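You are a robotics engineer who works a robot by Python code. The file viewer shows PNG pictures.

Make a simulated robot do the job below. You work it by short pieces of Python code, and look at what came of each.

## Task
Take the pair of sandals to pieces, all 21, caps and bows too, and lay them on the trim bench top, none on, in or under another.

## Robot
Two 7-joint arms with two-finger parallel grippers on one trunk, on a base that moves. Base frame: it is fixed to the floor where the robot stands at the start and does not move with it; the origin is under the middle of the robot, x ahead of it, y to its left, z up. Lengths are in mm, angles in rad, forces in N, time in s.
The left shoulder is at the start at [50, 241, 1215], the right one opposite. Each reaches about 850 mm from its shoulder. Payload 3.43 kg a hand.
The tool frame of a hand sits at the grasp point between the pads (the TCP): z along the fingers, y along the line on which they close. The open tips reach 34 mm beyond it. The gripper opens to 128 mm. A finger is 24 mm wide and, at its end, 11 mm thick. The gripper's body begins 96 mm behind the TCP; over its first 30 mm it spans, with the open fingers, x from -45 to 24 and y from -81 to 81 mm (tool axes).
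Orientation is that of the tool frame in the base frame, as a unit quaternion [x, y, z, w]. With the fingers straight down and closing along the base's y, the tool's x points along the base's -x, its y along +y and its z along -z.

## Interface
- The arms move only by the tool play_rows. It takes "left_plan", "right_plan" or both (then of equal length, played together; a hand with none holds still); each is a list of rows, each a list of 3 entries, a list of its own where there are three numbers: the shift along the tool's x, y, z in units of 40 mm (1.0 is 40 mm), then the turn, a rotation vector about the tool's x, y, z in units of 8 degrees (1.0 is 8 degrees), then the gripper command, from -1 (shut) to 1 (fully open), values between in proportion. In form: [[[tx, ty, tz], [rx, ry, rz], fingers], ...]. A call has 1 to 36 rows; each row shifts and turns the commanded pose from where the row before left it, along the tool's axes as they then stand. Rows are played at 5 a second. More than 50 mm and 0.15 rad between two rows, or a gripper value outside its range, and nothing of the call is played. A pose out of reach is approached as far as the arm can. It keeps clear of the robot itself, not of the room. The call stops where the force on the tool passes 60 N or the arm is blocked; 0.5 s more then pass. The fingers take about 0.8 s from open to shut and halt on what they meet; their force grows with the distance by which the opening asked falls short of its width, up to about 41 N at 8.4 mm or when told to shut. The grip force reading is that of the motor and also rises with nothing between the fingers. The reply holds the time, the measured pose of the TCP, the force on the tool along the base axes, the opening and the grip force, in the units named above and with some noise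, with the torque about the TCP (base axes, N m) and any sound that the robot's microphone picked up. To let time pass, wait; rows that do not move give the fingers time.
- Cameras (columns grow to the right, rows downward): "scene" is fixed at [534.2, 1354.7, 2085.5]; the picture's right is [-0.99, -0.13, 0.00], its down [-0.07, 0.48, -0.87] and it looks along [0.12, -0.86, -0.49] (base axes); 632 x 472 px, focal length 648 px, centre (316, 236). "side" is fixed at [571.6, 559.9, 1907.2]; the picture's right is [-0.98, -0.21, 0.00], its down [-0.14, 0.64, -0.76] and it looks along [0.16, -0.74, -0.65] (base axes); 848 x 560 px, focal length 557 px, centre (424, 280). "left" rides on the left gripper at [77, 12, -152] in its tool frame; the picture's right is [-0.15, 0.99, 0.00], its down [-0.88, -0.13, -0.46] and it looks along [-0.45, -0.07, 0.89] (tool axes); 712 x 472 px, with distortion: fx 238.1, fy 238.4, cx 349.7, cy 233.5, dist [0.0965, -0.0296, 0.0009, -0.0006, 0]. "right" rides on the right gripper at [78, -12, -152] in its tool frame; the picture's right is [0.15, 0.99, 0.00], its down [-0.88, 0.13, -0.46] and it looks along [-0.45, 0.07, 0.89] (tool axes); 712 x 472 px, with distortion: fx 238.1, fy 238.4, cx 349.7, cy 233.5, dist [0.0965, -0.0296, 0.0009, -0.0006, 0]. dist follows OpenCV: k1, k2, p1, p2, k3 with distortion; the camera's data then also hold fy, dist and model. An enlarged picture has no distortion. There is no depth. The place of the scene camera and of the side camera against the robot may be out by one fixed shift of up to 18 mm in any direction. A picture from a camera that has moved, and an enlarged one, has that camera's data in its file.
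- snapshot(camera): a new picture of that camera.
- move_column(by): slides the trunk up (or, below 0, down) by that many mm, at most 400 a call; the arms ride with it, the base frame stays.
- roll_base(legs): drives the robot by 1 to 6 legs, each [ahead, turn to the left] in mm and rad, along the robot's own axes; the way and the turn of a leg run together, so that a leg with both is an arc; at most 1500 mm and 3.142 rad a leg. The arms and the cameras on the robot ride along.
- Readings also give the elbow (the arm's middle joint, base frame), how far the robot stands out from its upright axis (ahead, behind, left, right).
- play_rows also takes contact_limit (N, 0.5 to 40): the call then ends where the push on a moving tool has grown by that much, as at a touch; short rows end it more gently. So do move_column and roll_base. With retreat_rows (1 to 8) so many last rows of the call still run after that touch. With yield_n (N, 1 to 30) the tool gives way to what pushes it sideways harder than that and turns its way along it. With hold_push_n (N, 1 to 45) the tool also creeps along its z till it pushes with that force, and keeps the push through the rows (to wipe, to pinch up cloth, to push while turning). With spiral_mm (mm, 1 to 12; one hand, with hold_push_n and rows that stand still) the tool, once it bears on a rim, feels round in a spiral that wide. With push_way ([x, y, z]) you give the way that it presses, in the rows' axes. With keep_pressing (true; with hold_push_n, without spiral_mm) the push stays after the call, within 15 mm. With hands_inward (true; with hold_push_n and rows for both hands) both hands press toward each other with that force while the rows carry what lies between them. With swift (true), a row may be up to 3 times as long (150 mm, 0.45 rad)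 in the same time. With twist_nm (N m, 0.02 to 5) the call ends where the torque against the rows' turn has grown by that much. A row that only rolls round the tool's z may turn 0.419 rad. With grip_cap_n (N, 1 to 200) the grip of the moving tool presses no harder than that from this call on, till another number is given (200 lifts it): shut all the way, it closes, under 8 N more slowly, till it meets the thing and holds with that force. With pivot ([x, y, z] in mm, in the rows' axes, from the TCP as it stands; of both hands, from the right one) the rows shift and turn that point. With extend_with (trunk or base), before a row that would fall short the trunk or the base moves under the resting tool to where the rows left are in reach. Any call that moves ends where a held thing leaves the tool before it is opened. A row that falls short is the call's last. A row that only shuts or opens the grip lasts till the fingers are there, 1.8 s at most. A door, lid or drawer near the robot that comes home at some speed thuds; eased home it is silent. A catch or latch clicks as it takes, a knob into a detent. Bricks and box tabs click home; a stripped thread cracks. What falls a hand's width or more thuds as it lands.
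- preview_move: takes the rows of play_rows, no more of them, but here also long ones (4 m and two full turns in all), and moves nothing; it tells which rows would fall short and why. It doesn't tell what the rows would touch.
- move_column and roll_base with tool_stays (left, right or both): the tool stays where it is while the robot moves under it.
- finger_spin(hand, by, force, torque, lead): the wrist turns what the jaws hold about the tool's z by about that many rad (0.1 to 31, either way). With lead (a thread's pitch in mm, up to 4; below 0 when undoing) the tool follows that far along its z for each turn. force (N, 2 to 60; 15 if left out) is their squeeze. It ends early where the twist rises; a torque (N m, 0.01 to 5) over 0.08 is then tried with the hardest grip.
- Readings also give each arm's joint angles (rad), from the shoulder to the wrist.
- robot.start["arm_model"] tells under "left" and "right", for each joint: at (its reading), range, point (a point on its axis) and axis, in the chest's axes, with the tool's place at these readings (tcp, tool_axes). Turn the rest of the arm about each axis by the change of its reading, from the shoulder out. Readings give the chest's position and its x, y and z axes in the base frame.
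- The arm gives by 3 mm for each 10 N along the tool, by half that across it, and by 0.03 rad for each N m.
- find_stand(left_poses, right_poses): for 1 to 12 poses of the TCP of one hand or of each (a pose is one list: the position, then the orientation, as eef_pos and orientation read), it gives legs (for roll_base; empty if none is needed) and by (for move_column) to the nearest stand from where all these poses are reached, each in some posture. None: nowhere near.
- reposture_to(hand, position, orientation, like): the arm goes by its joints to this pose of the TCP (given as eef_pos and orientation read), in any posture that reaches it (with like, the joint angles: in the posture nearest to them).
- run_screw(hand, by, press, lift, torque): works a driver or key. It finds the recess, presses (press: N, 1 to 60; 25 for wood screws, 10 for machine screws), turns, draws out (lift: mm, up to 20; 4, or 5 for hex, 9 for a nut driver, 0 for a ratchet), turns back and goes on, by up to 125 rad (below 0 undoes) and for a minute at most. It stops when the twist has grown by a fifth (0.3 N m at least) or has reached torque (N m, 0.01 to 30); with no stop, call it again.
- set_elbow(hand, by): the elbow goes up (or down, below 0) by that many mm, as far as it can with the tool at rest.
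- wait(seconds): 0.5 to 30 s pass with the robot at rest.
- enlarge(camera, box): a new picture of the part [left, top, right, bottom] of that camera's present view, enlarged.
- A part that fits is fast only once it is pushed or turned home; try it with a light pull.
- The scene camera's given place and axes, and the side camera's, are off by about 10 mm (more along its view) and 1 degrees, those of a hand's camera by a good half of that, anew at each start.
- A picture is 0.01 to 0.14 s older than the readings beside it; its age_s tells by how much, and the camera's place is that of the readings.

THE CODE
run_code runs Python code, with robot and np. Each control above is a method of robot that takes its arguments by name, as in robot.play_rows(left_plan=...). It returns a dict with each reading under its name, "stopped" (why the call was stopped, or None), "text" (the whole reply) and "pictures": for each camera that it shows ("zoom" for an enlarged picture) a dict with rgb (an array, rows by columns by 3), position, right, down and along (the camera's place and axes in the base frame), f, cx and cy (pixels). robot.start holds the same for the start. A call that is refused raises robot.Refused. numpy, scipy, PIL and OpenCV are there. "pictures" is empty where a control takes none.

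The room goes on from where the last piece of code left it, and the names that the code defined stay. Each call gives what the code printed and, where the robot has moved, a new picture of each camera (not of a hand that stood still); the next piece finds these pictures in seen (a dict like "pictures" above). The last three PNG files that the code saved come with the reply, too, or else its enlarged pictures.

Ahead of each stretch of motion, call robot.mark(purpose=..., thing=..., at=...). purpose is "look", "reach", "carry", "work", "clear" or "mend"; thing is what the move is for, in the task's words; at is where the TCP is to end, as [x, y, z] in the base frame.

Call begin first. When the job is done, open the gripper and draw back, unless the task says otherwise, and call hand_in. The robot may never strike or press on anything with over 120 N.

Request:
begin()

```text
The code runs in /workdir/runs/start0.
time_s: 0.0
left_eef_pos: [370.4, 44.5, 1168.8]
left_orientation: [-0.001, 1.0, 0.001, 0.0]
left_contact_force: [0.2, 0.3, -0.7]
left_torque: [0.03, -0.03, 0.01]
left_finger_gap: 127.9
left_grasp_force: 0.0
left_joint angles: [2.068, 0.374, -1.531, 1.758, 2.072, -1.695, 1.426]
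left_elbow: [307.3, 337.1, 1357.5]
right_eef_pos: [366.4, -351.4, 1049.6]
right_orientation: [0.0, 1.0, 0.0, 0.0]
right_contact_force: [-0.3, 0.1, -0.3]
right_torque: [-0.02, 0.01, 0.0]
right_finger_gap: 127.9
right_grasp_force: 0.0
right_joint angles: [-0.237, 2.438, 0.028, 2.082, 2.276, -0.984, 0.414]
right_elbow: [122.8, -442.3, 1440.0]
trunk travel left (down, up): [-386.0, 15.0]
robot x, y, heading: [-2.2, -1.8, 0.003]
stands out: [415.0, 280.0, 389.0, 512.0]
chest position: [0.4, -0.5, 1215.2]
chest axes: [[1.0, 0.0, 0.0], [0.0, 1.0, 0.0], [0.0, 0.0, 1.0]]
at 0 s; pictures: scene, right, left, side
```

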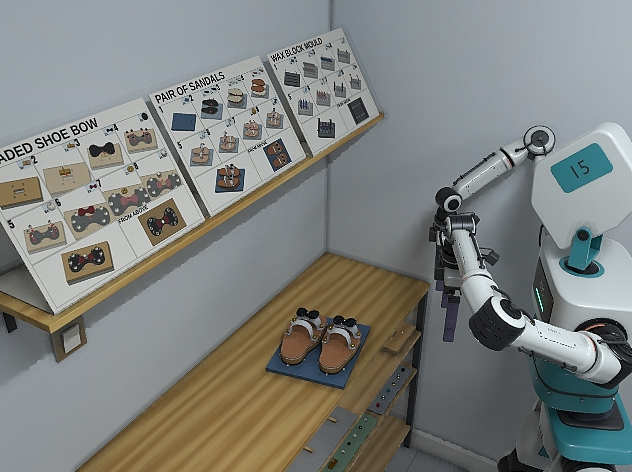

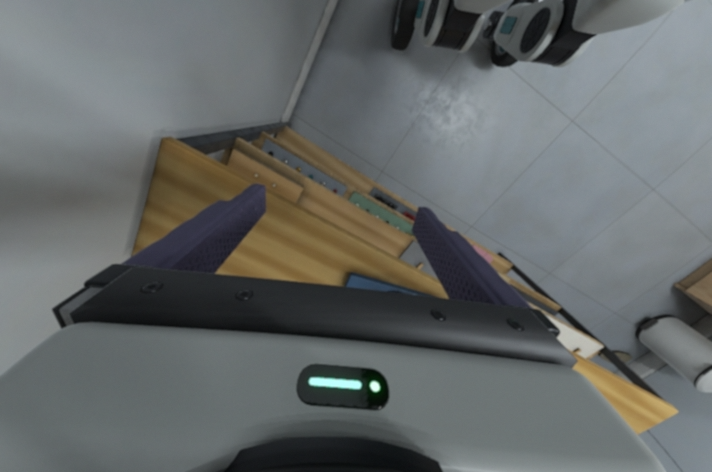

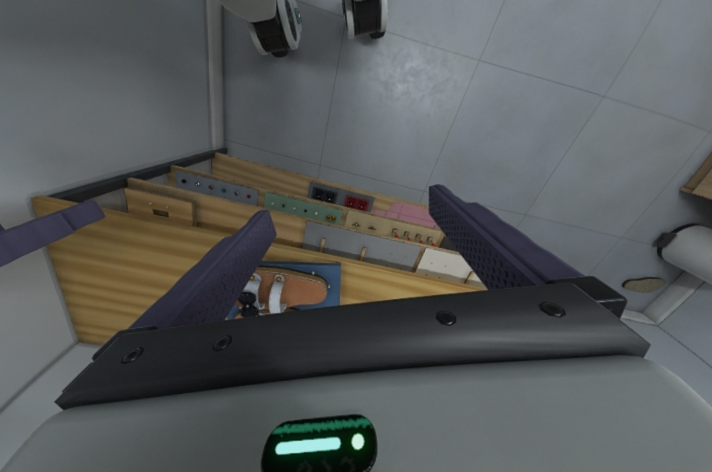

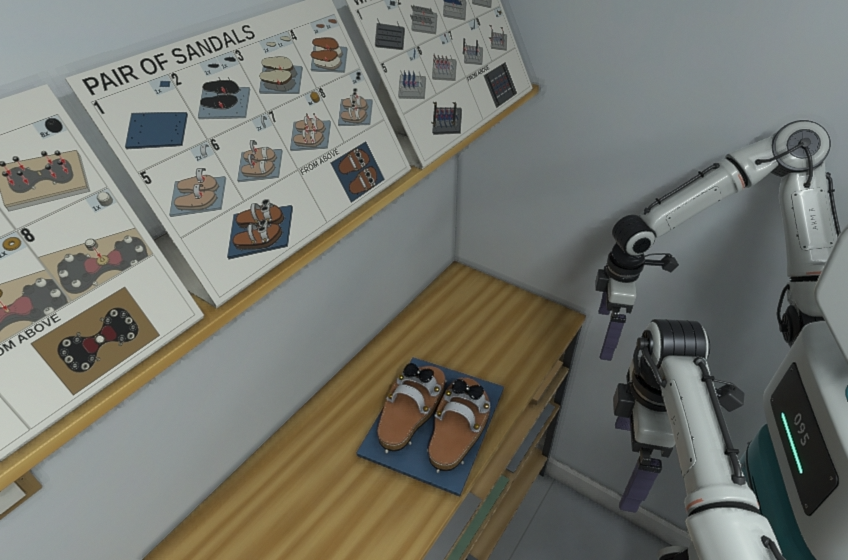

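```python
import numpy as np
from PIL import Image
def sv(p,name):
    Image.fromarray(np.asarray(p['rgb']).astype(np.uint8)).save(name)
r=robot.enlarge(camera='side',box=[350,340,520,500]); sv(r['pictures']['zoom'],'z1.png'); print({k:v for k,v in r['pictures']['zoom'].items() if k!='rgb'}, r['pictures']['zoom']['rgb'].shape)
r=robot.enlarge(camera='side',box=[70,0,420,300]); sv(r['pictures']['zoom'],'z2.png')
r=robot.enlarge(camera='scene',box=[255,295,385,395]); sv(r['pictures']['zoom'],'z3.png')
print(robot.start.keys())
print(robot.start['arm_model'])
print([m for m in dir(robot) if not m.startswith('_')])
```

```text
{'position': array([ 571.6,  559.9, 1907.2]), 'right': array([-0.9773, -0.2117,  0.    ]), 'down': array([-0.1382,  0.6381, -0.7575]), 'along': array([ 0.1604, -0.7403, -0.6529]), 'f': 1948.0, 'cx': 385.5, 'cy': -210.0, 'age_s': 0.127} (560, 848, 3)
dict_keys(['stopped', 'text', 'time_s', 'left_eef_pos', 'left_orientation', 'left_contact_force', 'left_torque', 'left_finger_gap', 'left_grasp_force', 'left_joint angles', 'left_elbow', 'right_eef_pos', 'right_orientation', 'right_contact_force', 'right_torque', 'right_finger_gap', 'right_grasp_force', 'right_joint angles', 'right_elbow', 'trunk travel left (down, up)', 'robot x, y, heading', 'stands out', 'chest position', 'chest axes', 'pictures', 'arm_model'])
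{'left': {'at': [2.06804, 0.37367, -1.53013, 1.7572, 2.07101, -1.69419, 1.42628], 'range': [[-1.15192, 2.96706], [-0.40143, 2.56563], [-2.56563, 2.56563], [0.03491, 2.51327], [-2.86234, 2.86234], [-2.00713, 2.00713], [-3.00197, 3.00197]], 'point': [[50.0, 176.8, 0.0], [50.0, 241.2, 0.0], [126.1, 275.1, 41.3], [309.7, 335.7, 141.9], [340.7, 245.2, 163.3], [370.1, 44.9, 188.5], [370.1, 44.8, 133.5]], 'axis': [[0.0, -1.0, 0.0], [-0.477, 0.0, 0.8789], [-0.8183, -0.365, -0.4441], [0.4897, -0.0379, -0.8711], [-0.1442, 0.9818, -0.1238], [-0.9894, -0.1452, 0.0007], [0.0006, 0.0007, 1.0]], 'slides': [False, False, False, False, False, False, False], 'tcp': [370.0, 44.7, -47.5], 'tool_axes': [[-1.0, -0.0012, 0.0006], [-0.0012, 1.0, -0.0007], [-0.0006, -0.0007, -1.0]]}, 'right': {'at': [-0.23684, 2.43788, 0.0274, 2.08288, 2.27539, -0.98506, 0.41347], 'range': [[-1.15192, 2.96706], [-0.40143, 2.56563], [-2.56563, 2.56563], [0.03491, 2.51327], [-2.86234, 2.86234], [-2.00713, 2.00713], [-3.00197, 3.00197]], 'point': [[50.0, -176.7, 0.0], [50.0, -241.1, 0.0], [66.6, -301.3, 68.9], [125.0, -441.3, 225.4], [210.9, -420.2, 183.2], [366.6, -351.8, 70.4], [366.6, -351.8, 15.4]], 'axis': [[0.0, -1.0, 0.0], [-0.9721, 0.0, 0.2347], [0.179, -0.647, 0.7412], [0.1252, 0.7622, 0.6351], [0.763, 0.3351, -0.5527], [0.402, -0.9156, -0.0003], [0.0001, 0.0003, -1.0]], 'slides': [False, False, False, False, False, False, False], 'tcp': [366.6, -351.8, -165.6], 'tool_axes': [[-1.0, -0.0001, -0.0001], [-0.0001, 1.0, 0.0003], [0.0001, 0.0003, -1.0]]}}
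['Refused', 'start']
at 0 s; pictures: z1.png, z2.png, z3.png
```

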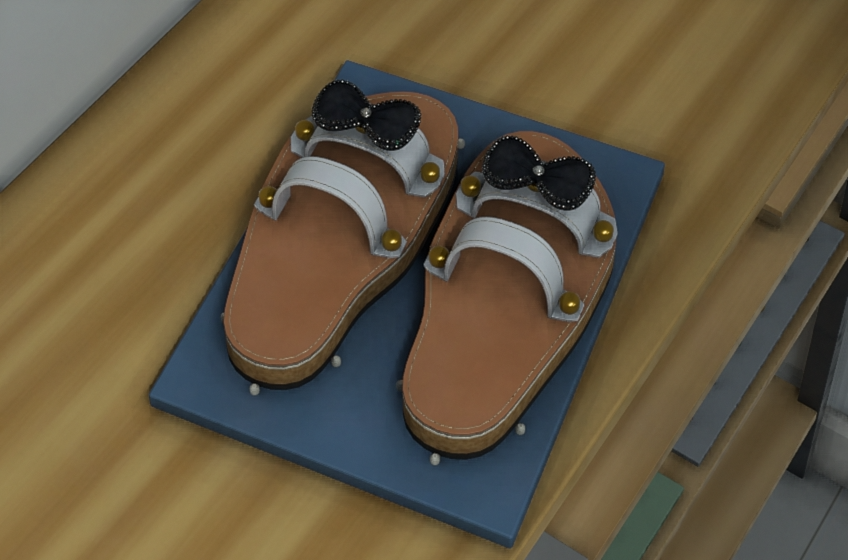

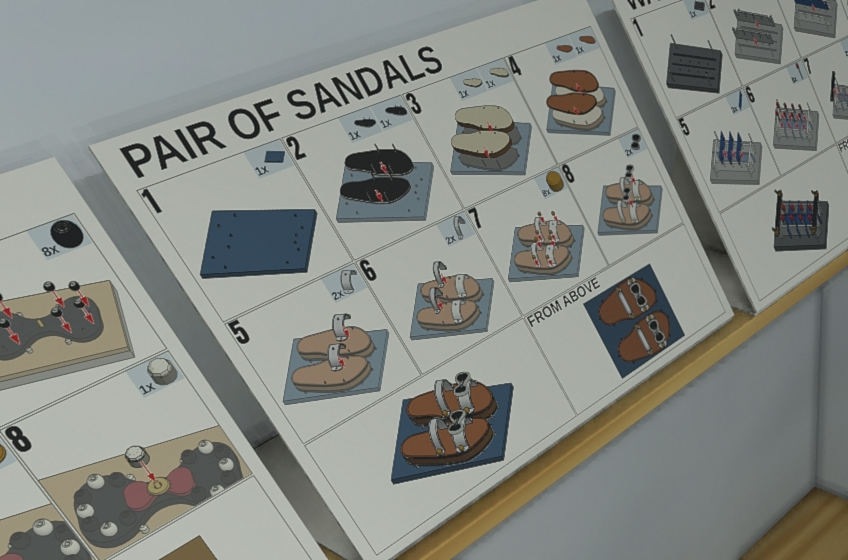

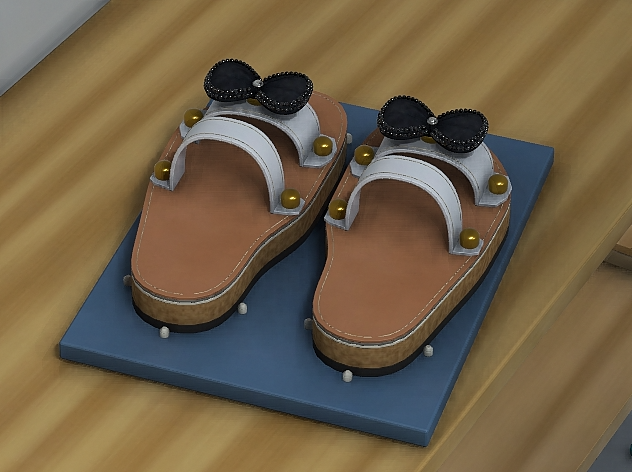

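```python
r=robot.enlarge(camera='side',box=[165,45,305,137]); sv(r['pictures']['zoom'],'z1.png')
r=robot.enlarge(camera='side',box=[255,15,395,107]); sv(r['pictures']['zoom'],'z2.png')
r=robot.enlarge(camera='side',box=[150,130,290,222]); sv(r['pictures']['zoom'],'z3.png')
```

```text
at 0 s; pictures: z1.png, z2.png, z3.png
```

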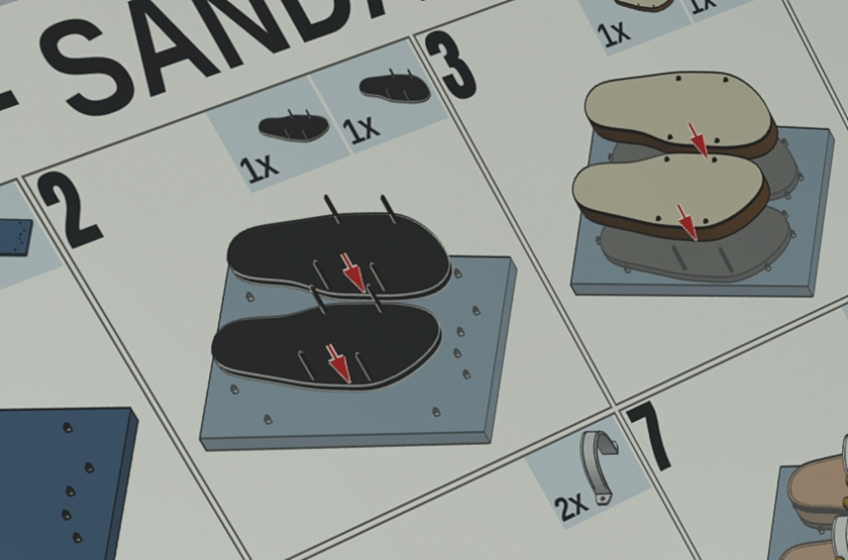

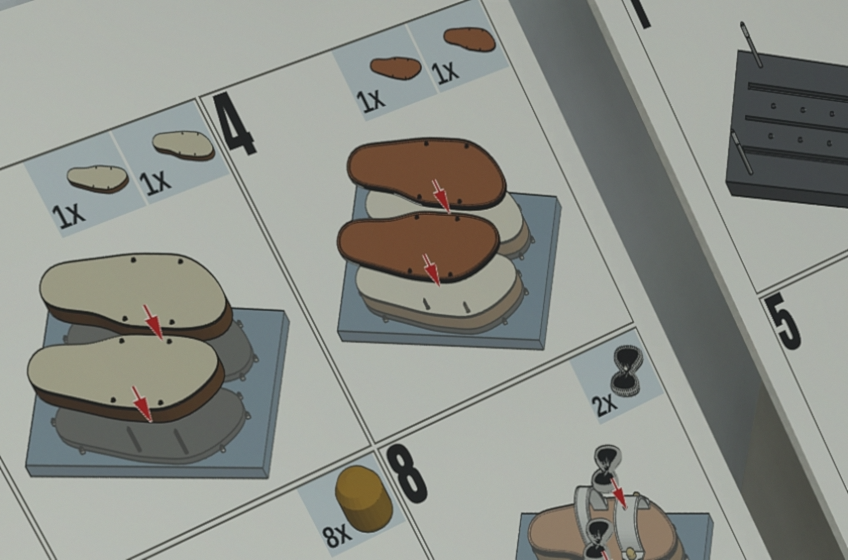

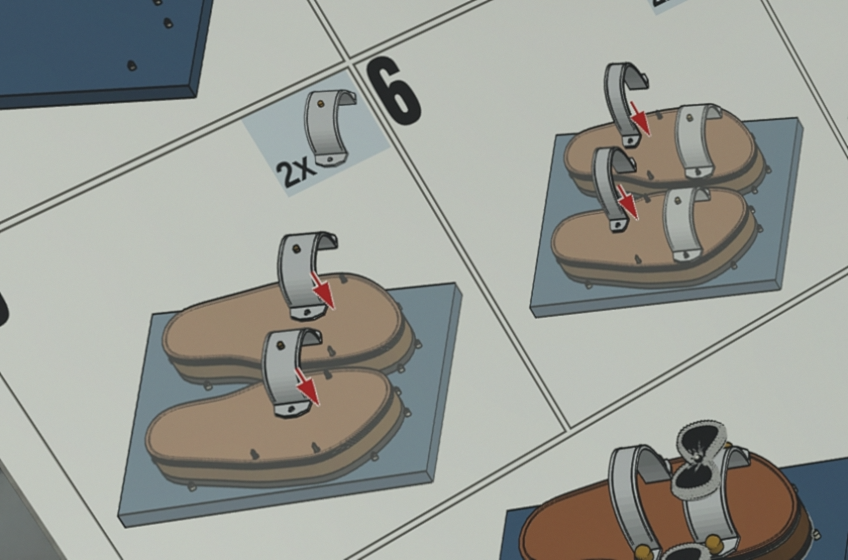

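```python
r=robot.enlarge(camera='side',box=[265,65,405,157]); sv(r['pictures']['zoom'],'z1.png')
r=robot.enlarge(camera='side',box=[200,180,340,272]); sv(r['pictures']['zoom'],'z2.png')
r=robot.enlarge(camera='side',box=[285,125,425,217]); sv(r['pictures']['zoom'],'z3.png')
```

```text
at 0 s; pictures: z1.png, z2.png, z3.png
```

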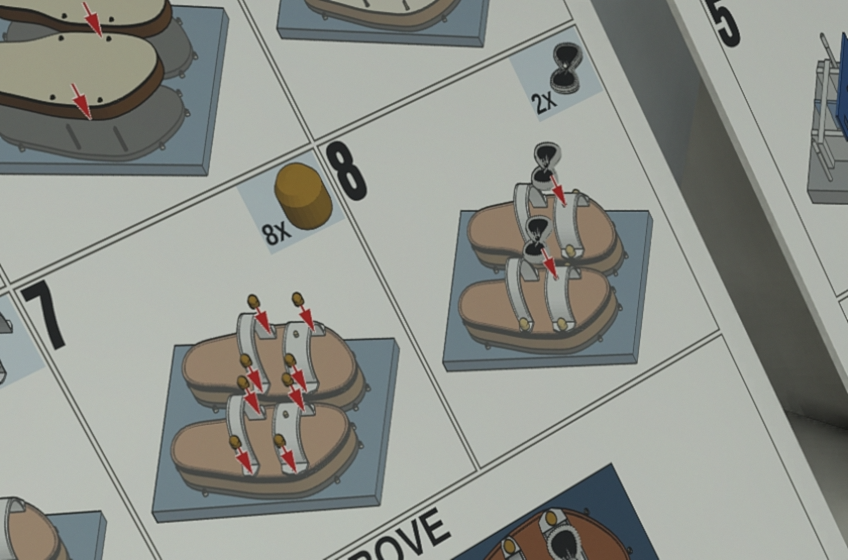

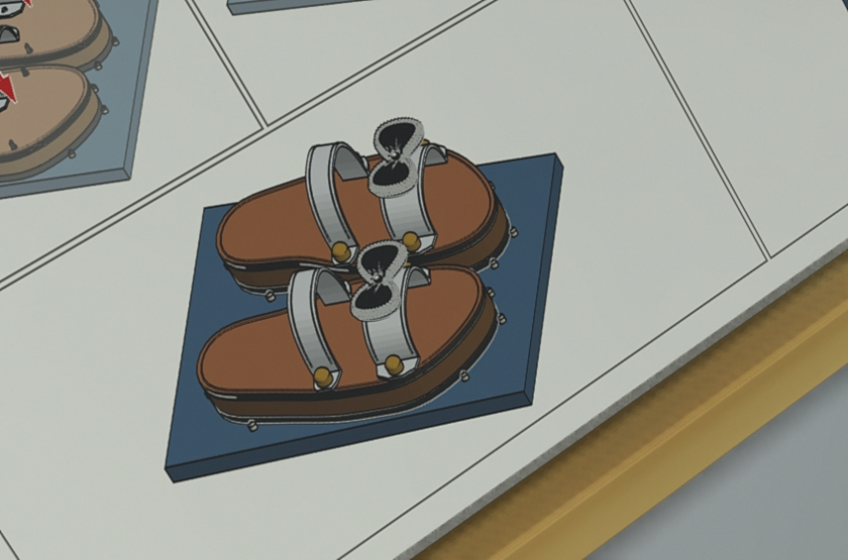

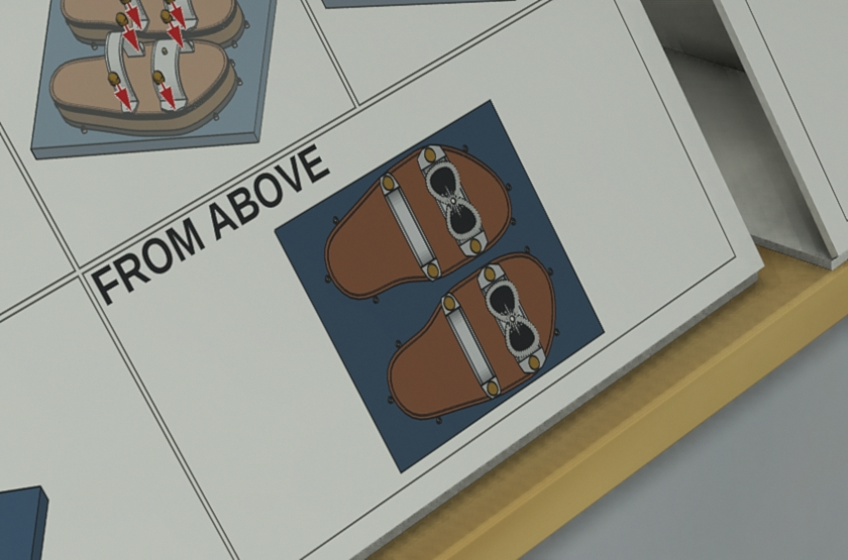

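```python
import cv2, pickle
def cam(p): return {k:(np.array(v,float) if k!='rgb' and k!='model' else v) for k,v in p.items()}
def ray(p,u,v):
    fx=float(p['f']); fy=float(p.get('fy',fx))
    x=(u-float(p['cx']))/fx; y=(v-float(p['cy']))/fy
    if 'dist' in p and p['dist'] is not None:
        K=np.array([[fx,0,float(p['cx'])],[0,fy,float(p['cy'])],[0,0,1]])
        x,y=cv2.undistortPointsIter(np.array([[[u,v]]],float),K,np.array(p['dist'],float),None,None,(cv2.TERM_CRITERIA_COUNT|cv2.TERM_CRITERIA_EPS,100,1e-9))[0,0]
    d=np.array(p['right'])*x+np.array(p['down'])*y+np.array(p['along'])
    return np.array(p['position'],float), d/np.linalg.norm(d)
def proj(p,P):
    P=np.atleast_2d(np.array(P,float))-np.array(p['position'])
    c=np.stack([P@np.array(p['right']),P@np.array(p['down']),P@np.array(p['along'])],1)
    x=c[:,0]/c[:,2]; y=c[:,1]/c[:,2]
    if 'dist' in p and p['dist'] is not None:
        k1,k2,p1,p2,k3=p['dist']; r2=x*x+y*y
        rad=1+k1*r2+k2*r2**2+k3*r2**3
        x,y=x*rad+2*p1*x*y+p2*(r2+2*x*x), y*rad+p1*(r2+2*y*y)+2*p2*x*y
    fx=float(p['f']); fy=float(p.get('fy',fx))
    return np.stack([x*fx+float(p['cx']),y*fy+float(p['cy'])],1)
def tri(obs):
    A=np.zeros((3,3)); b=np.zeros(3); R=[]
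    for p,u,v in obs:
        o,d=ray(p,u,v); M=np.eye(3)-np.outer(d,d); A+=M; b+=M@o; R.append((o,d))
    X=np.linalg.solve(A,b)
    return X,[float(np.linalg.norm(np.cross(X-o,d))) for o,d in R]
def onz(p,u,v,z):
    o,d=ray(p,u,v); return o+d*(z-o[2])/d[2]
def zoom(c,box,name=None):
    p=robot.enlarge(camera=c,box=[int(round(b)) for b in box])['pictures']['zoom']
    if name: sv(p,name)
    return p
S0=robot.start['pictures']
for k,p in S0.items(): print(k,{a:b for a,b in p.items() if a!='rgb'})
A1=zoom('side',[370,350,511,443],'z1.png')
A2=zoom('scene',[272,300,377,379],'z2.png')
A3=zoom('left',[215,245,365,335],'z3.png')
```

```text
scene {'position': array([ 534.2, 1354.7, 2085.5]), 'right': array([-0.991 , -0.1342,  0.    ]), 'down': array([-0.0656,  0.4847, -0.8722]), 'along': array([ 0.1171, -0.8643, -0.4891]), 'f': 648.4, 'cx': 316.0, 'cy': 236.0, 'age_s': 0.122}
right {'position': array([ 291.1, -364. , 1203.1]), 'right': array([-0.1467,  0.9892,  0.0013]), 'down': array([0.8804, 0.13  , 0.4563]), 'along': array([ 0.4511,  0.0681, -0.8899]), 'f': 238.1, 'cx': 349.7, 'cy': 233.5, 'fy': 238.4, 'dist': array([ 0.0965, -0.0296,  0.0009, -0.0006,  0.    ]), 'model': 'radial', 'age_s': 0.097}
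left {'position': array([ 294.3,   55.8, 1319.8]), 'right': array([ 0.1454,  0.9894, -0.002 ]), 'down': array([ 0.8811, -0.1286,  0.4553]), 'along': array([ 0.4501, -0.0679, -0.8904]), 'f': 238.1, 'cx': 349.7, 'cy': 233.5, 'fy': 238.4, 'dist': array([ 0.0965, -0.0296,  0.0009, -0.0006,  0.    ]), 'model': 'radial', 'age_s': 0.114}
side {'position': array([ 571.6,  559.9, 1907.2]), 'right': array([-0.9773, -0.2117,  0.    ]), 'down': array([-0.1382,  0.6381, -0.7575]), 'along': array([ 0.1604, -0.7403, -0.6529]), 'f': 556.6, 'cx': 424.0, 'cy': 280.0, 'age_s': 0.127}
at 0 s; pictures: z1.png, z2.png, z3.png
```

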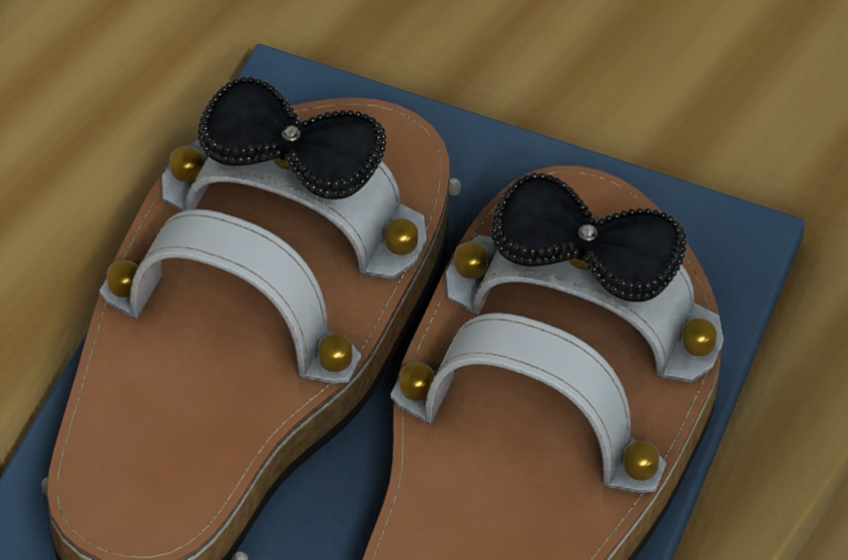

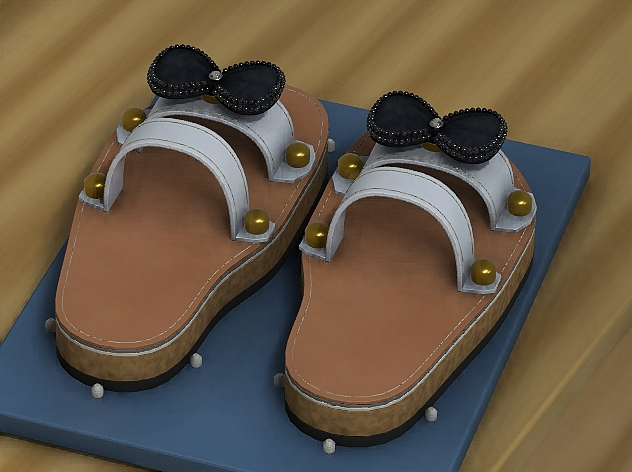

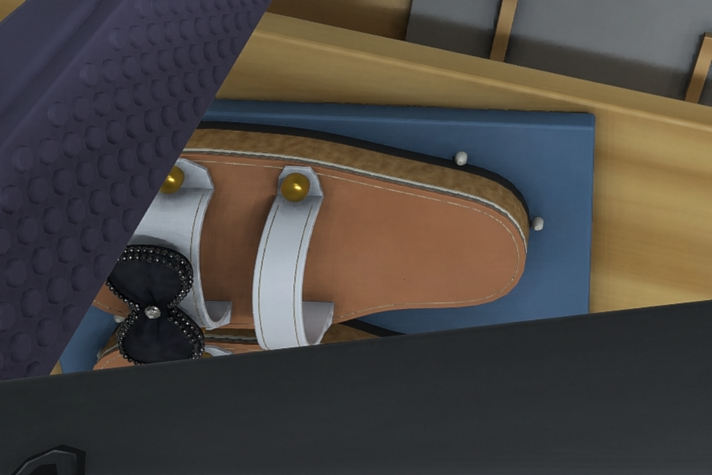

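```python
pts={ # side A1, scene A2, left A3
'bowF':((291,133),(215.5,76),None),
'bowN':((588,232),(436.5,122.5),(152,313)),
'cF_fo':((186,163),(134,120),None),
'cF_fi':((401,236),(297.5,155),None),
'cF_ro':((123,277),(95.5,185),None),
'cF_ri':((335,352),(257,221.5),None),
'cN_fi':((471,259),(350,166),None),
'cN_fo':((699,337),(519.5,203),(170,179)),
'cN_ri':((416,380),(316.5,235),None),
'cN_ro':((641,461),(484,272),(294,187)),
'brd_nr':((803,220),(590,157),None),
}
for k,(a,b,c) in pts.items():
    X,e=tri([(A1,*a),(A2,*b)]); s=f'{k} {X.round(1)} {np.round(e,1)}'
    if c:
        X,e=tri([(A1,*a),(A2,*b),(A3,*c)]); s+=f' | 3v {X.round(1)} {np.round(e,1)}'
        X,e=tri([(A1,*a),(A3,*c)]); s+=f' | side+left {X.round(1)} {np.round(e,1)}'
    print(s)
B1=zoom('side',[330,230,620,422],'z1.png')
B2=zoom('scene',[240,235,450,392],'z2.png')
B3=zoom('scene',[60,310,400,472],'z3.png')
```

```text
bowF [ 772.  -266.   892.2] [8. 8.]
bowN [ 652.5 -238.7  895.7] [9.4 9.4] | 3v [ 652.3 -230.8  903.9] [9.9 9.2 1.1] | side+left [ 641.6 -221.7  918. ] [0.1 0.1]
cF_fo [ 817.  -274.   853.2] [7.8 7.8]
cF_fi [ 726.3 -254.   855.3] [8.9 8.9]
cF_ro [ 826.5 -211.1  857.3] [8. 8.]
cF_ri [ 739.5 -193.2  857.6] [8.7 8.7]
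cN_fi [ 697.7 -248.   856. ] [9.3 9.3]
cN_fo [ 607.2 -226.8  858.9] [10.3 10.3] | 3v [ 607.1 -222.8  862.7] [10.5 10.3  0.5] | side+left [ 596.3 -212.8  878.6] [0.2 0.2]
cN_ri [ 707.7 -186.9  857.6] [9.3 9.3]
cN_ro [ 620.5 -165.9  861.3] [10. 10.] | 3v [ 620.3 -163.8  863.2] [10.1 10.   0.4] | side+left [ 610.  -156.2  877.1] [0.4 0.4]
brd_nr [ 574.8 -320.9  821.2] [11. 11.]
at 0 s; pictures: z1.png, z2.png, z3.png
```

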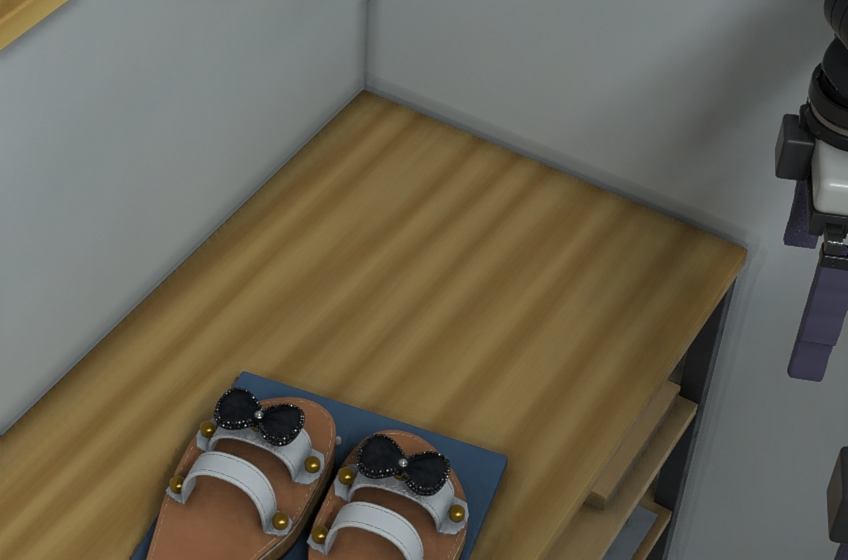

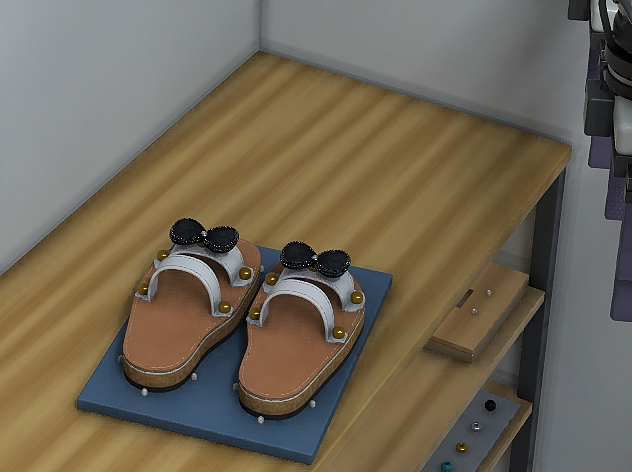

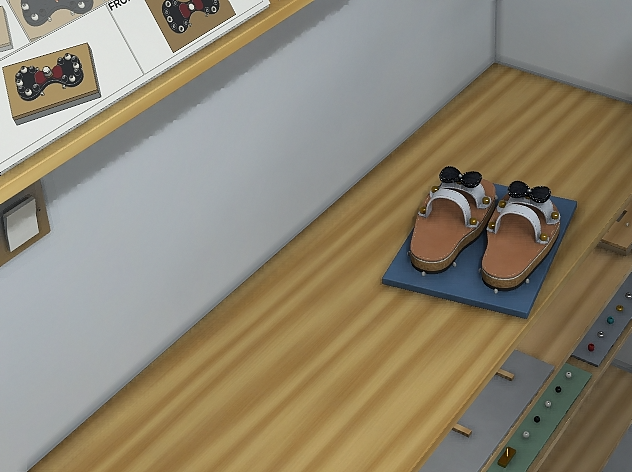

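```python
C1=zoom('side',[560,275,701,368],'z1.png')
C2=zoom('side',[570,440,711,533],'z2.png')
C3=zoom('scene',[390,250,525,351],'z3.png')
```

```text
at 0 s; pictures: z1.png, z2.png, z3.png
```

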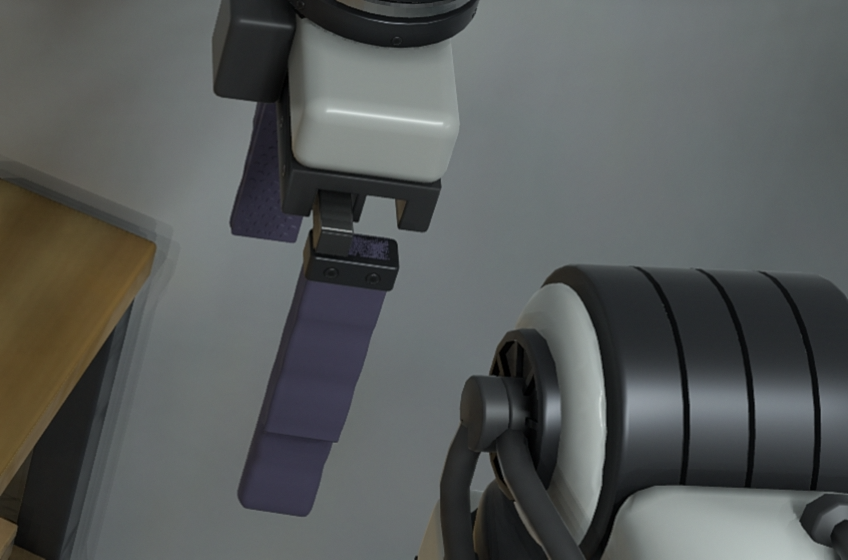

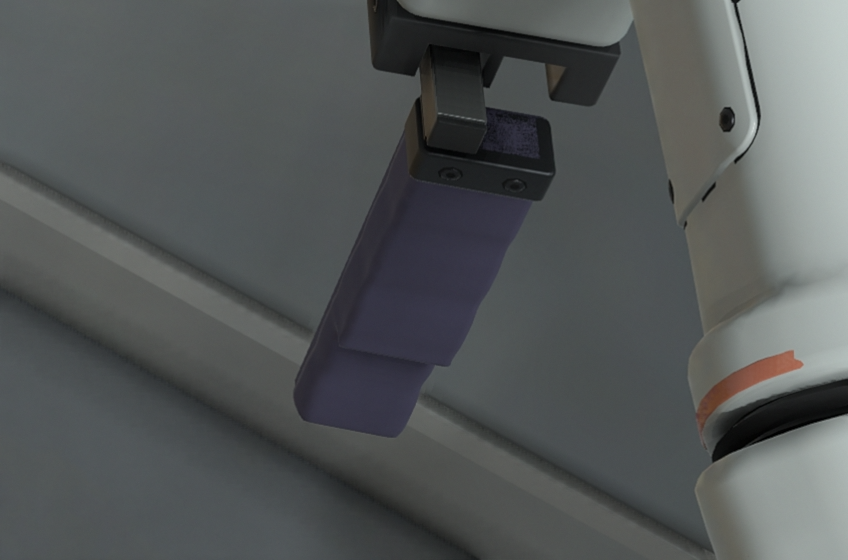

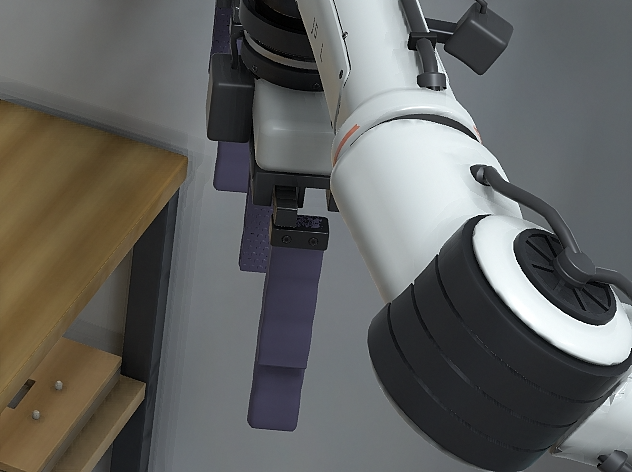

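```python
D1=zoom('left',[20,130,290,309],'z1.png')
D2=zoom('right',[120,105,390,284],'z2.png')
D3=zoom('right',[442,240,712,440],'z3.png')
```

```text
at 0 s; pictures: z1.png, z2.png, z3.png
```

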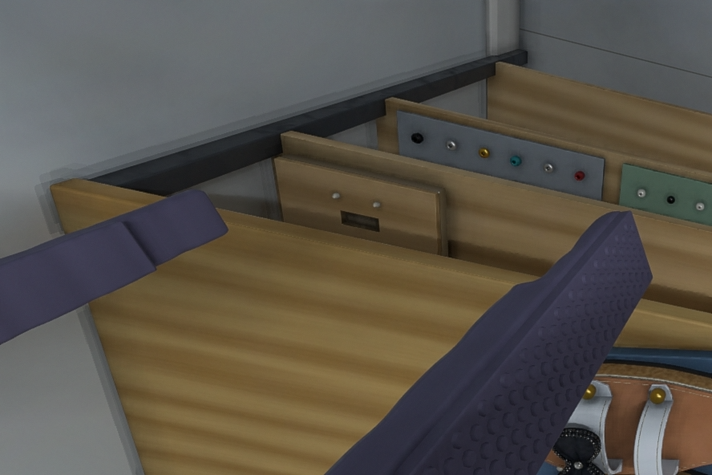

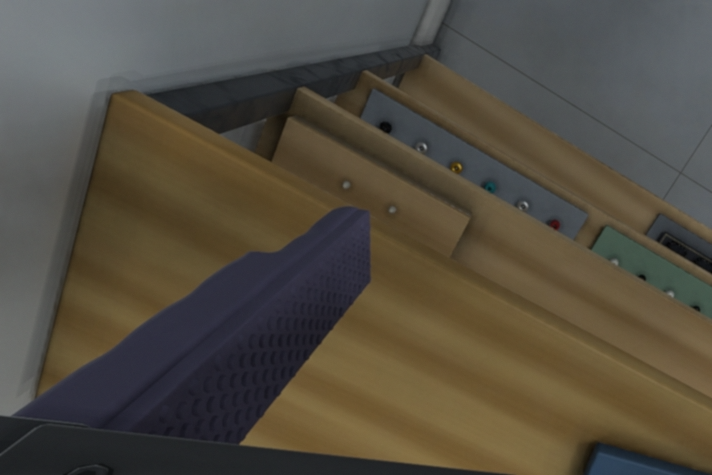

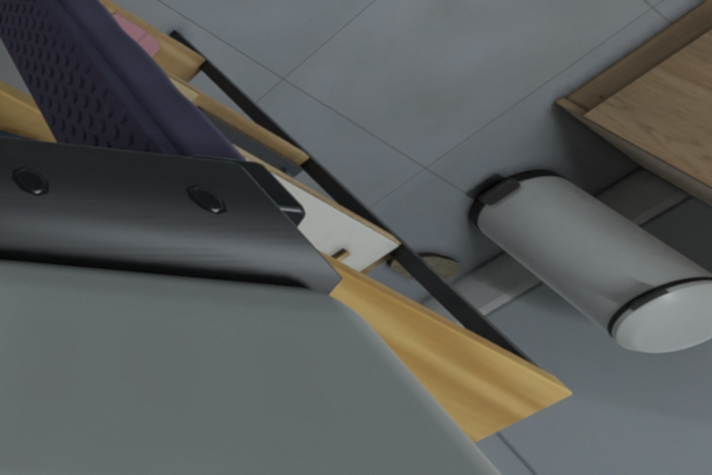

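```python
from scipy.spatial.transform import Rotation as Rot
from scipy.optimize import least_squares
st=robot.start
def pose(r,h): return np.array(r[h+'_eef_pos'],float), Rot.from_quat(r[h+'_orientation'])
for p,n in [(A1,'side'),(B1,'side'),(C1,'side'),(C2,'side'),(S0['side'],'side'),(A2,'scene'),(B2,'scene'),(B3,'scene'),(C3,'scene'),(S0['scene'],'scene'),(A3,'left'),(D1,'left'),(S0['left'],'left'),(D2,'right'),(D3,'right'),(S0['right'],'right')]: p['cam']=n
_zoom=zoom
def zoom(c,box,name=None):
    p=_zoom(c,box,name); p['cam']=c; return p
CAL={c:np.zeros(6) for c in ['side','scene','left','right']}
def fix(p,cal=None):
    d=(cal or CAL)[p['cam']]
    M=np.stack([p['right'],p['down'],p['along']],1).astype(float)
    U,_,Vt=np.linalg.svd(M); M=U@Vt
    M2=M@Rot.from_rotvec(d[:3]).as_matrix()
    q=dict(p); q['right'],q['down'],q['along']=M2.T; q['position']=np.array(p['position'],float)+M@d[3:]
    return q
OBS=[]; KNOWN={}
def ob(name,p,u,v,s=1.5): OBS.append((name,p,u,v,s))
for k,(a,b,c) in pts.items():
    ob(k,A1,*a); ob(k,A2,*b)
    if c: ob(k,A3,*c)
def toolpt(r,h,v):
    P,R=pose(r,h); return P+R.apply(v)
KNOWN['Rp']=(toolpt(st,'right',[0,73,34]),2); ob('Rp',C1,275,512,2); ob('Rp',D1,217,211,3)
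KNOWN['Rm']=(toolpt(st,'right',[0,-64,34]),1.5); ob('Rm',C1,264,238,2); ob('Rm',D2,369,246,3)
KNOWN['Lp']=(toolpt(st,'left',[0,73,34]),2); ob('Lp',C2,349,429,2); ob('Lp',C3,272,429,2)
KNOWN['Lm']=(toolpt(st,'left',[0,-64,34]),1.5); ob('Lm',C3,261,272,3); ob('Lm',D1,641,244,3)
ob('bench_nr',B1,747,252,2); ob('bench_nr',C1,155,245,3); ob('bench_nr',B2,571,146,2); ob('bench_nr',C3,187,157,2); ob('bench_nr',D1,52,185,2); ob('bench_nr',D2,112,95,2)
ob('bench_fr',B1,364,90,2); ob('bench_fr',B2,259,52,2)
ob('brd_nr',B1,507,457,2); ob('brd_nr',B2,392,274,2); ob('brd_nr',D2,596,444,3)
ob('peg1',C3,59,385); ob('peg1',B2,489,293); ob('peg1',D1,336,196); ob('peg1',D2,346,185)
ob('peg2',C3,36,414); ob('peg2',B2,475,312); ob('peg2',D1,376,205); ob('peg2',D2,392,210)
for n,a,b,c in [('bd1',(490,405),(417,138),(385,126)),('bd2',(476,426),(451,145),(422,147)),('bd3',(462,447),(485,153),(456,167))]:
    ob(n,B2,*a); ob(n,D1,*b); ob(n,D2,*c)
ob('bd6',B3,591,347); ob('bd6',D1,579,175); ob('bd6',D2,555,225)
ob('cN_ro',D1,657,396); ob('bowN',D1,578,466)
ob('pinN_heel',A2,329,445); ob('pinN_heel',A3,538,224); ob('pinN_side',A2,431,413); ob('pinN_side',A3,461,158)
ob('brd_nl',A3,594,114,2); ob('brd_nl',B2,313,455,2)
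Z0=zoom('side',[350,340,520,500]); ob('brd_nl',Z0,514,536,2); ob('pinN_heel',Z0,435,459); ob('pinN_side',Z0,520,429)
ob('brd_fl',Z0,150,395,2); ob('brd_fl',B2,77,399,2); ob('brd_fr',A1,258,44,2)
def BA(verbose=True):
    global CAL,PT
    cams=['side','scene','left','right']
    cnt={}
    for o in OBS: cnt.setdefault(o[0],[]).append(o)
    names=[n for n,l in cnt.items() if n in KNOWN or len({tuple(np.round(np.array(o[1]['position'])/10)) for o in l})>1]
    X0=[KNOWN[n][0] if n in KNOWN else tri([(fix(o[1]),o[2],o[3]) for o in cnt[n]])[0] for n in names]
    idx={n:i for i,n in enumerate(names)}
    groups={}
    for o in OBS:
        if o[0] in idx: groups.setdefault(id(o[1]),[]).append(o)
    G=[(l[0][1],np.array([idx[o[0]] for o in l]),np.array([[o[2],o[3]] for o in l],float),np.array([o[4] for o in l],float),l) for l in groups.values()]
    def res(x,rep=False):
        cal={c:x[6*i:6*i+6] for i,c in enumerate(cams)}; X=x[24:].reshape(-1,3); out=[]
        for p,ii,uv,s,l in G:
            e=proj(fix(p,cal),X[ii])-uv; out.append((e/s[:,None]).ravel())
            if rep:
                for o,ee in zip(l,e):
                    if np.linalg.norm(ee)>2*o[4]: print('res',o[0],p['cam'],ee.round(1))
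        for c in cams:
            k=1 if c in('side','scene') else 0.5
            out.append(cal[c][:3]/(0.012*k)); out.append(cal[c][3:]/(np.array([12,12,14]) if k==1 else 3.5))
        for n,(P,s) in KNOWN.items():
            if n in idx: out.append((X[idx[n]]-P)/s)
        return np.concatenate(out)
    x0=np.concatenate([CAL[c] for c in cams]+X0)
    sol=least_squares(res,x0,loss='soft_l1',f_scale=2,x_scale='jac')
    res(sol.x,verbose)
    CAL={c:sol.x[6*i:6*i+6] for i,c in enumerate(cams)}
    PT={n:sol.x[24+3*i:27+3*i] for n,i in idx.items()}
    cov=np.linalg.inv(sol.jac.T@sol.jac); sd=np.sqrt(np.diag(cov))
    if verbose:
        print('cost',sol.cost,len(sol.fun)-len(x0))
        for c in cams: print(c,np.degrees(CAL[c][:3]).round(2),CAL[c][3:].round(1))
        for n,i in idx.items(): print(n,PT[n].round(1),sd[24+3*i:27+3*i].round(1))
BA()
```

```text
res brd_nl left [-3.  6.]
res brd_nl side [1.4 4.3]
cost 21.23021495896362 85
side [ 0.16 -0.39  0.29] [8.3 3.7 7. ]
scene [ 0.02  0.07 -0.53] [ 11.   -6.9 -23.9]
left [-0.01 -0.34  0.18] [1.2 1.4 4. ]
right [0.06 0.51 0.35] [ 4.5  3.1 -1.6]
bowF [ 761.7 -250.   912.3] [2.9 4.4 4.5]
bowN [ 644.  -225.2  914.5] [2.1 2.4 2.8]
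cF_fo [ 806.6 -259.4  872.2] [3.2 4.7 4.9]
cF_fi [ 717.1 -241.2  872.9] [2.6 4.  4.4]
cF_ro [ 816.4 -199.9  873.4] [3.3 4.2 4.7]
cF_ri [ 730.4 -183.4  872.8] [2.7 3.7 4.3]
cN_fi [ 688.9 -236.   872.9] [2.4 3.8 4.2]
cN_fo [ 599.3 -216.8  874.3] [1.9 2.4 3. ]
cN_ri [ 698.9 -177.9  872. ] [2.5 3.5 4.1]
cN_ro [ 612.6 -159.4  873.7] [2.  2.2 2.9]
brd_nr [ 567.4 -313.3  833.5] [1.9 2.8 3.2]
Rp [ 366.6 -277.7 1015.6] [1.1 1.6 1.6]
Rm [ 366.5 -416.1 1015.9] [1.2 1.4 1.3]
Lp [ 370.   117.9 1134.6] [1.4 1.7 1.7]
Lm [ 370.   -20.3 1134.5] [1.1 1.3 1.3]
bench_nr [ 372.5 -614.2  821. ] [1.8 5.  4.7]
bench_fr [ 770.9 -795.1  809.4] [ 4.7 22.4 16.2]
peg1 [ 456.4 -545.7  645.2] [2.2 4.4 5.2]
peg2 [ 472.8 -506.2  645.5] [2.2 4.  4.9]
bd1 [ 440.4 -565.1  453.7] [2.8 5.7 7.7]
bd2 [ 457.1 -523.7  453.2] [2.8 5.2 7.4]
bd3 [ 474.3 -484.1  451.5] [2.9 4.9 7.1]
bd6 [ 524.9 -363.6  454.6] [3.2 4.2 7. ]
pinN_heel [676.9 -56.4 842.2] [2.5 2.3 3.3]
pinN_side [630.6 -87.  841.6] [2.3 2.2 3.2]
brd_nl [621.9 -19.5 835. ] [2.5 2.5 4.1]
brd_fl [857.9 -65.6 836.1] [4.2 5.2 7.1]
at 0 s; pictures: 023_zoom.png
```

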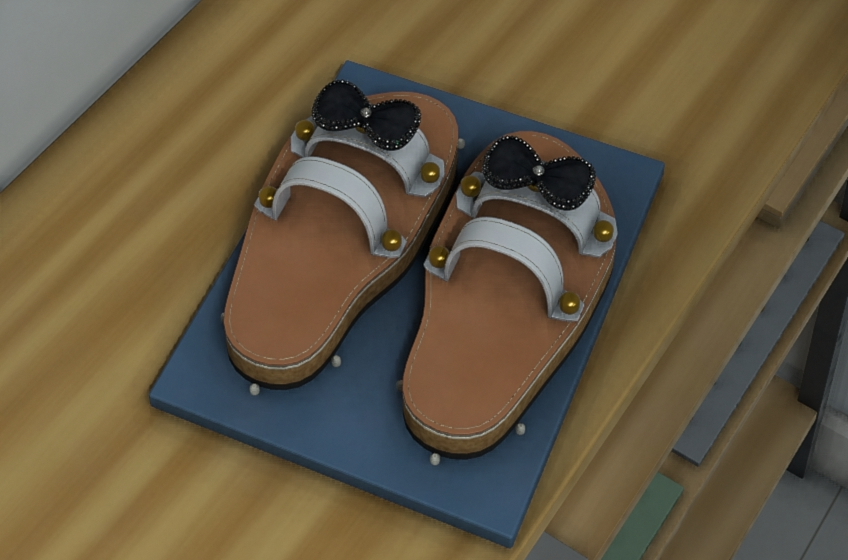

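```python
def ortho(p,z,x0,x1,y0,y1,s,grid=100,name=None,R=None,o=None):
    # picture: up = +x, left = +y  (optionally in a turned frame)
    H=int((x1-x0)*s); W=int((y1-y0)*s)
    xs=x1-(np.arange(H)+.5)/s; ys=y1-(np.arange(W)+.5)/s
    X,Y=np.meshgrid(xs,ys,indexing='ij'); P=np.stack([X.ravel(),Y.ravel(),np.full(X.size,z)],1)
    if R is not None: P=P@R.T+o
    uv=proj(fix(p),P).astype(np.float32).reshape(H,W,2)
    im=cv2.remap(np.asarray(p['rgb']).astype(np.uint8),uv[...,0],uv[...,1],cv2.INTER_CUBIC)
    if grid:
        ov=im.copy()
        for x in np.arange(np.ceil(x0/grid)*grid,x1,grid):
            r=int((x1-x)*s); cv2.line(ov,(0,r),(W,r),(255,255,0),1); cv2.putText(im,str(int(x)),(2,r-2),0,.4,(255,255,0),1);cv2.putText(ov,str(int(x)),(2,r-2),0,.4,(255,255,0),1)
        for y in np.arange(np.ceil(y0/grid)*grid,y1,grid):
            c=int((y1-y)*s); cv2.line(ov,(c,0),(c,H),(255,255,0),1); cv2.putText(im,str(int(y)),(c+2,12),0,.4,(255,255,0),1);cv2.putText(ov,str(int(y)),(c+2,12),0,.4,(255,255,0),1)
        im=cv2.addWeighted(im,.65,ov,.35,0)
    if name: Image.fromarray(im).save(name)
    return im
ortho(S0['scene'],821,200,1400,-900,900,.6,name='z1.png');
print('bench far-left-front corner',onz(fix(D3),572,393,821))
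print('fr',onz(fix(B1),364,90,821),onz(fix(B2),259,52,821))
print('back edge',onz(fix(B3),25,471,821),onz(fix(B1),2,435,821))
print('front edge',onz(fix(B3),420,466,821),onz(fix(B3),528,322,821))
E1=zoom('scene',[0,60,400,360],'z2.png')
E2=zoom('side',[380,20,600,165],'z3.png')
```

```text
bench far-left-front corner [897.07766769 635.25413379 821.        ]
fr [ 768.77712126 -780.72426053  821.        ] [ 768.54075137 -775.6305057   821.        ]
back edge [1248.83270435  359.57888493  821.        ] [ 987.92776601 -257.4728181   821.        ]
front edge [736.5278463  276.14430889 821.        ] [622.24556648 -17.42538758 821.        ]
at 0 s; pictures: z1.png, z2.png, z3.png
```

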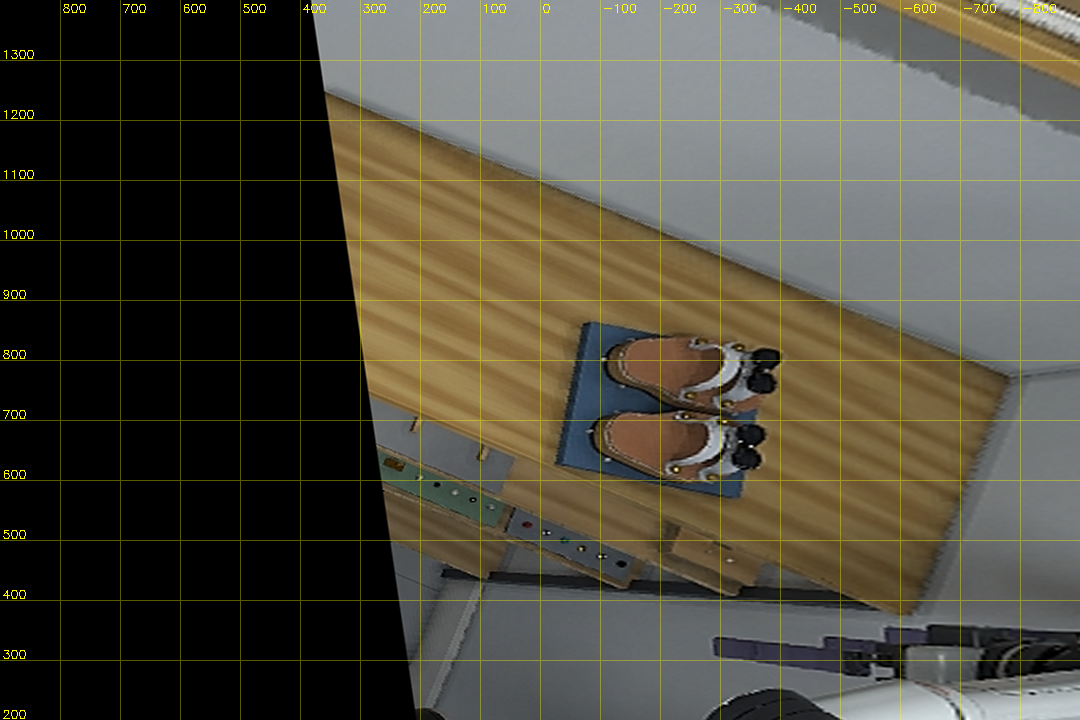

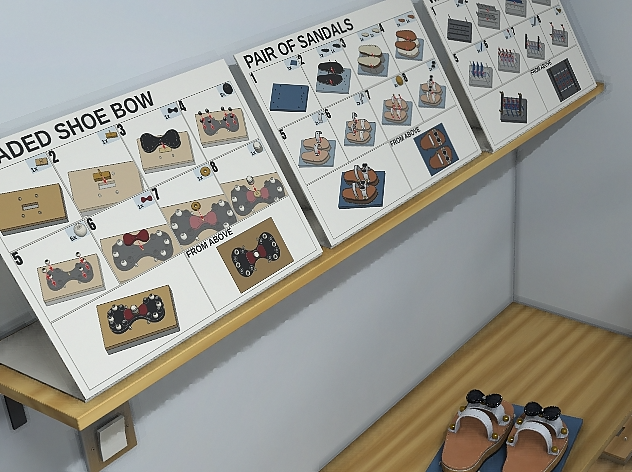

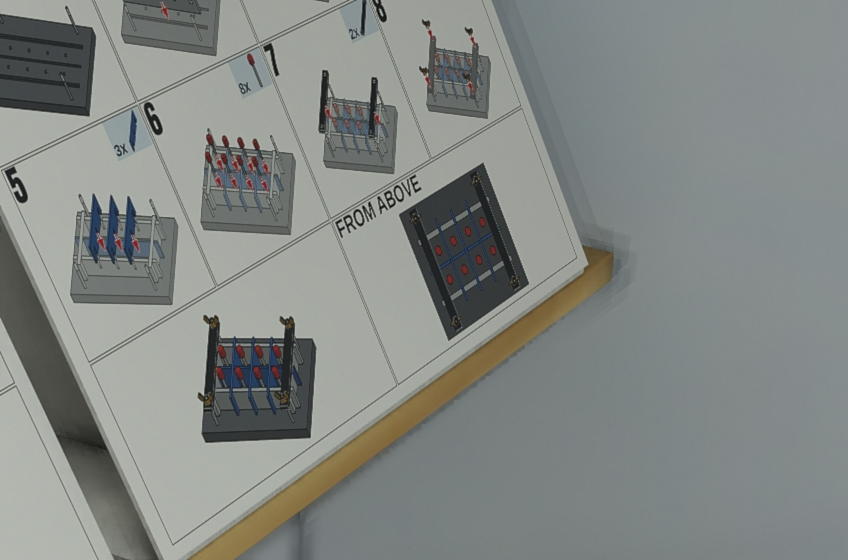

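```python
BO=np.array([372.5,-614.2,0]); th=np.arctan2(-0.387,0.922)
RB=Rot.from_euler('z',th).as_matrix()
def tob(P): return (np.array(P,float)-BO)@RB
def frb(p): return np.array(p,float)@RB.T+BO
X,e=tri([(fix(E2),613,254),(fix(E1),604,85)]); print('shelf corner',X,e,tob(X))
for uv in [(79,419),(330,251)]:
    print(tob(onz(fix(E1),*uv,X[2])))
for k in PT: print(k,tob(PT[k]).round(0))
F1=zoom('left',[200,0,440,100],'z1.png')
F2=zoom('right',[370,0,712,110],'z2.png')
F3=zoom('scene',[420,280,632,472],'z3.png')
```

```text
shelf corner [ 579.8324584  -798.26974685 1379.07596276] [0.2769191084259461, 0.27691910842569134] [ 262.41480687  -89.48122231 1379.07596276]
[ 263.23863564 1315.07353739 1379.07596276]
[ 279.73743914  836.4905374  1379.07596276]
bowF [218. 486. 912.]
bowN [100. 464. 914.]
cF_fo [263. 495. 872.]
cF_fi [173. 477. 873.]
cF_ro [249. 554. 873.]
cF_ri [163. 536. 873.]
cN_fi [145. 471. 873.]
cN_fo [ 55. 454. 874.]
cN_ri [132. 529. 872.]
cN_ro [ 45. 512. 874.]
brd_nr [ 63. 353. 833.]
Rp [-136.  308. 1016.]
Rm [ -82.  180. 1016.]
Lp [-286.  674. 1135.]
Lm [-232.  547. 1134.]
bench_nr [ -0.  -0. 821.]
bench_fr [437. -13. 809.]
peg1 [ 51.  96. 645.]
peg2 [ 51. 138. 646.]
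bd1 [ 44.  72. 454.]
bd2 [ 43. 116. 453.]
bd3 [ 43. 159. 452.]
bd6 [ 44. 290. 455.]
pinN_heel [ 65. 632. 842.]
pinN_side [ 34. 586. 842.]
brd_nl [ -0. 645. 835.]
brd_fl [235. 694. 836.]
at 0 s; pictures: z1.png, z2.png, z3.png
```

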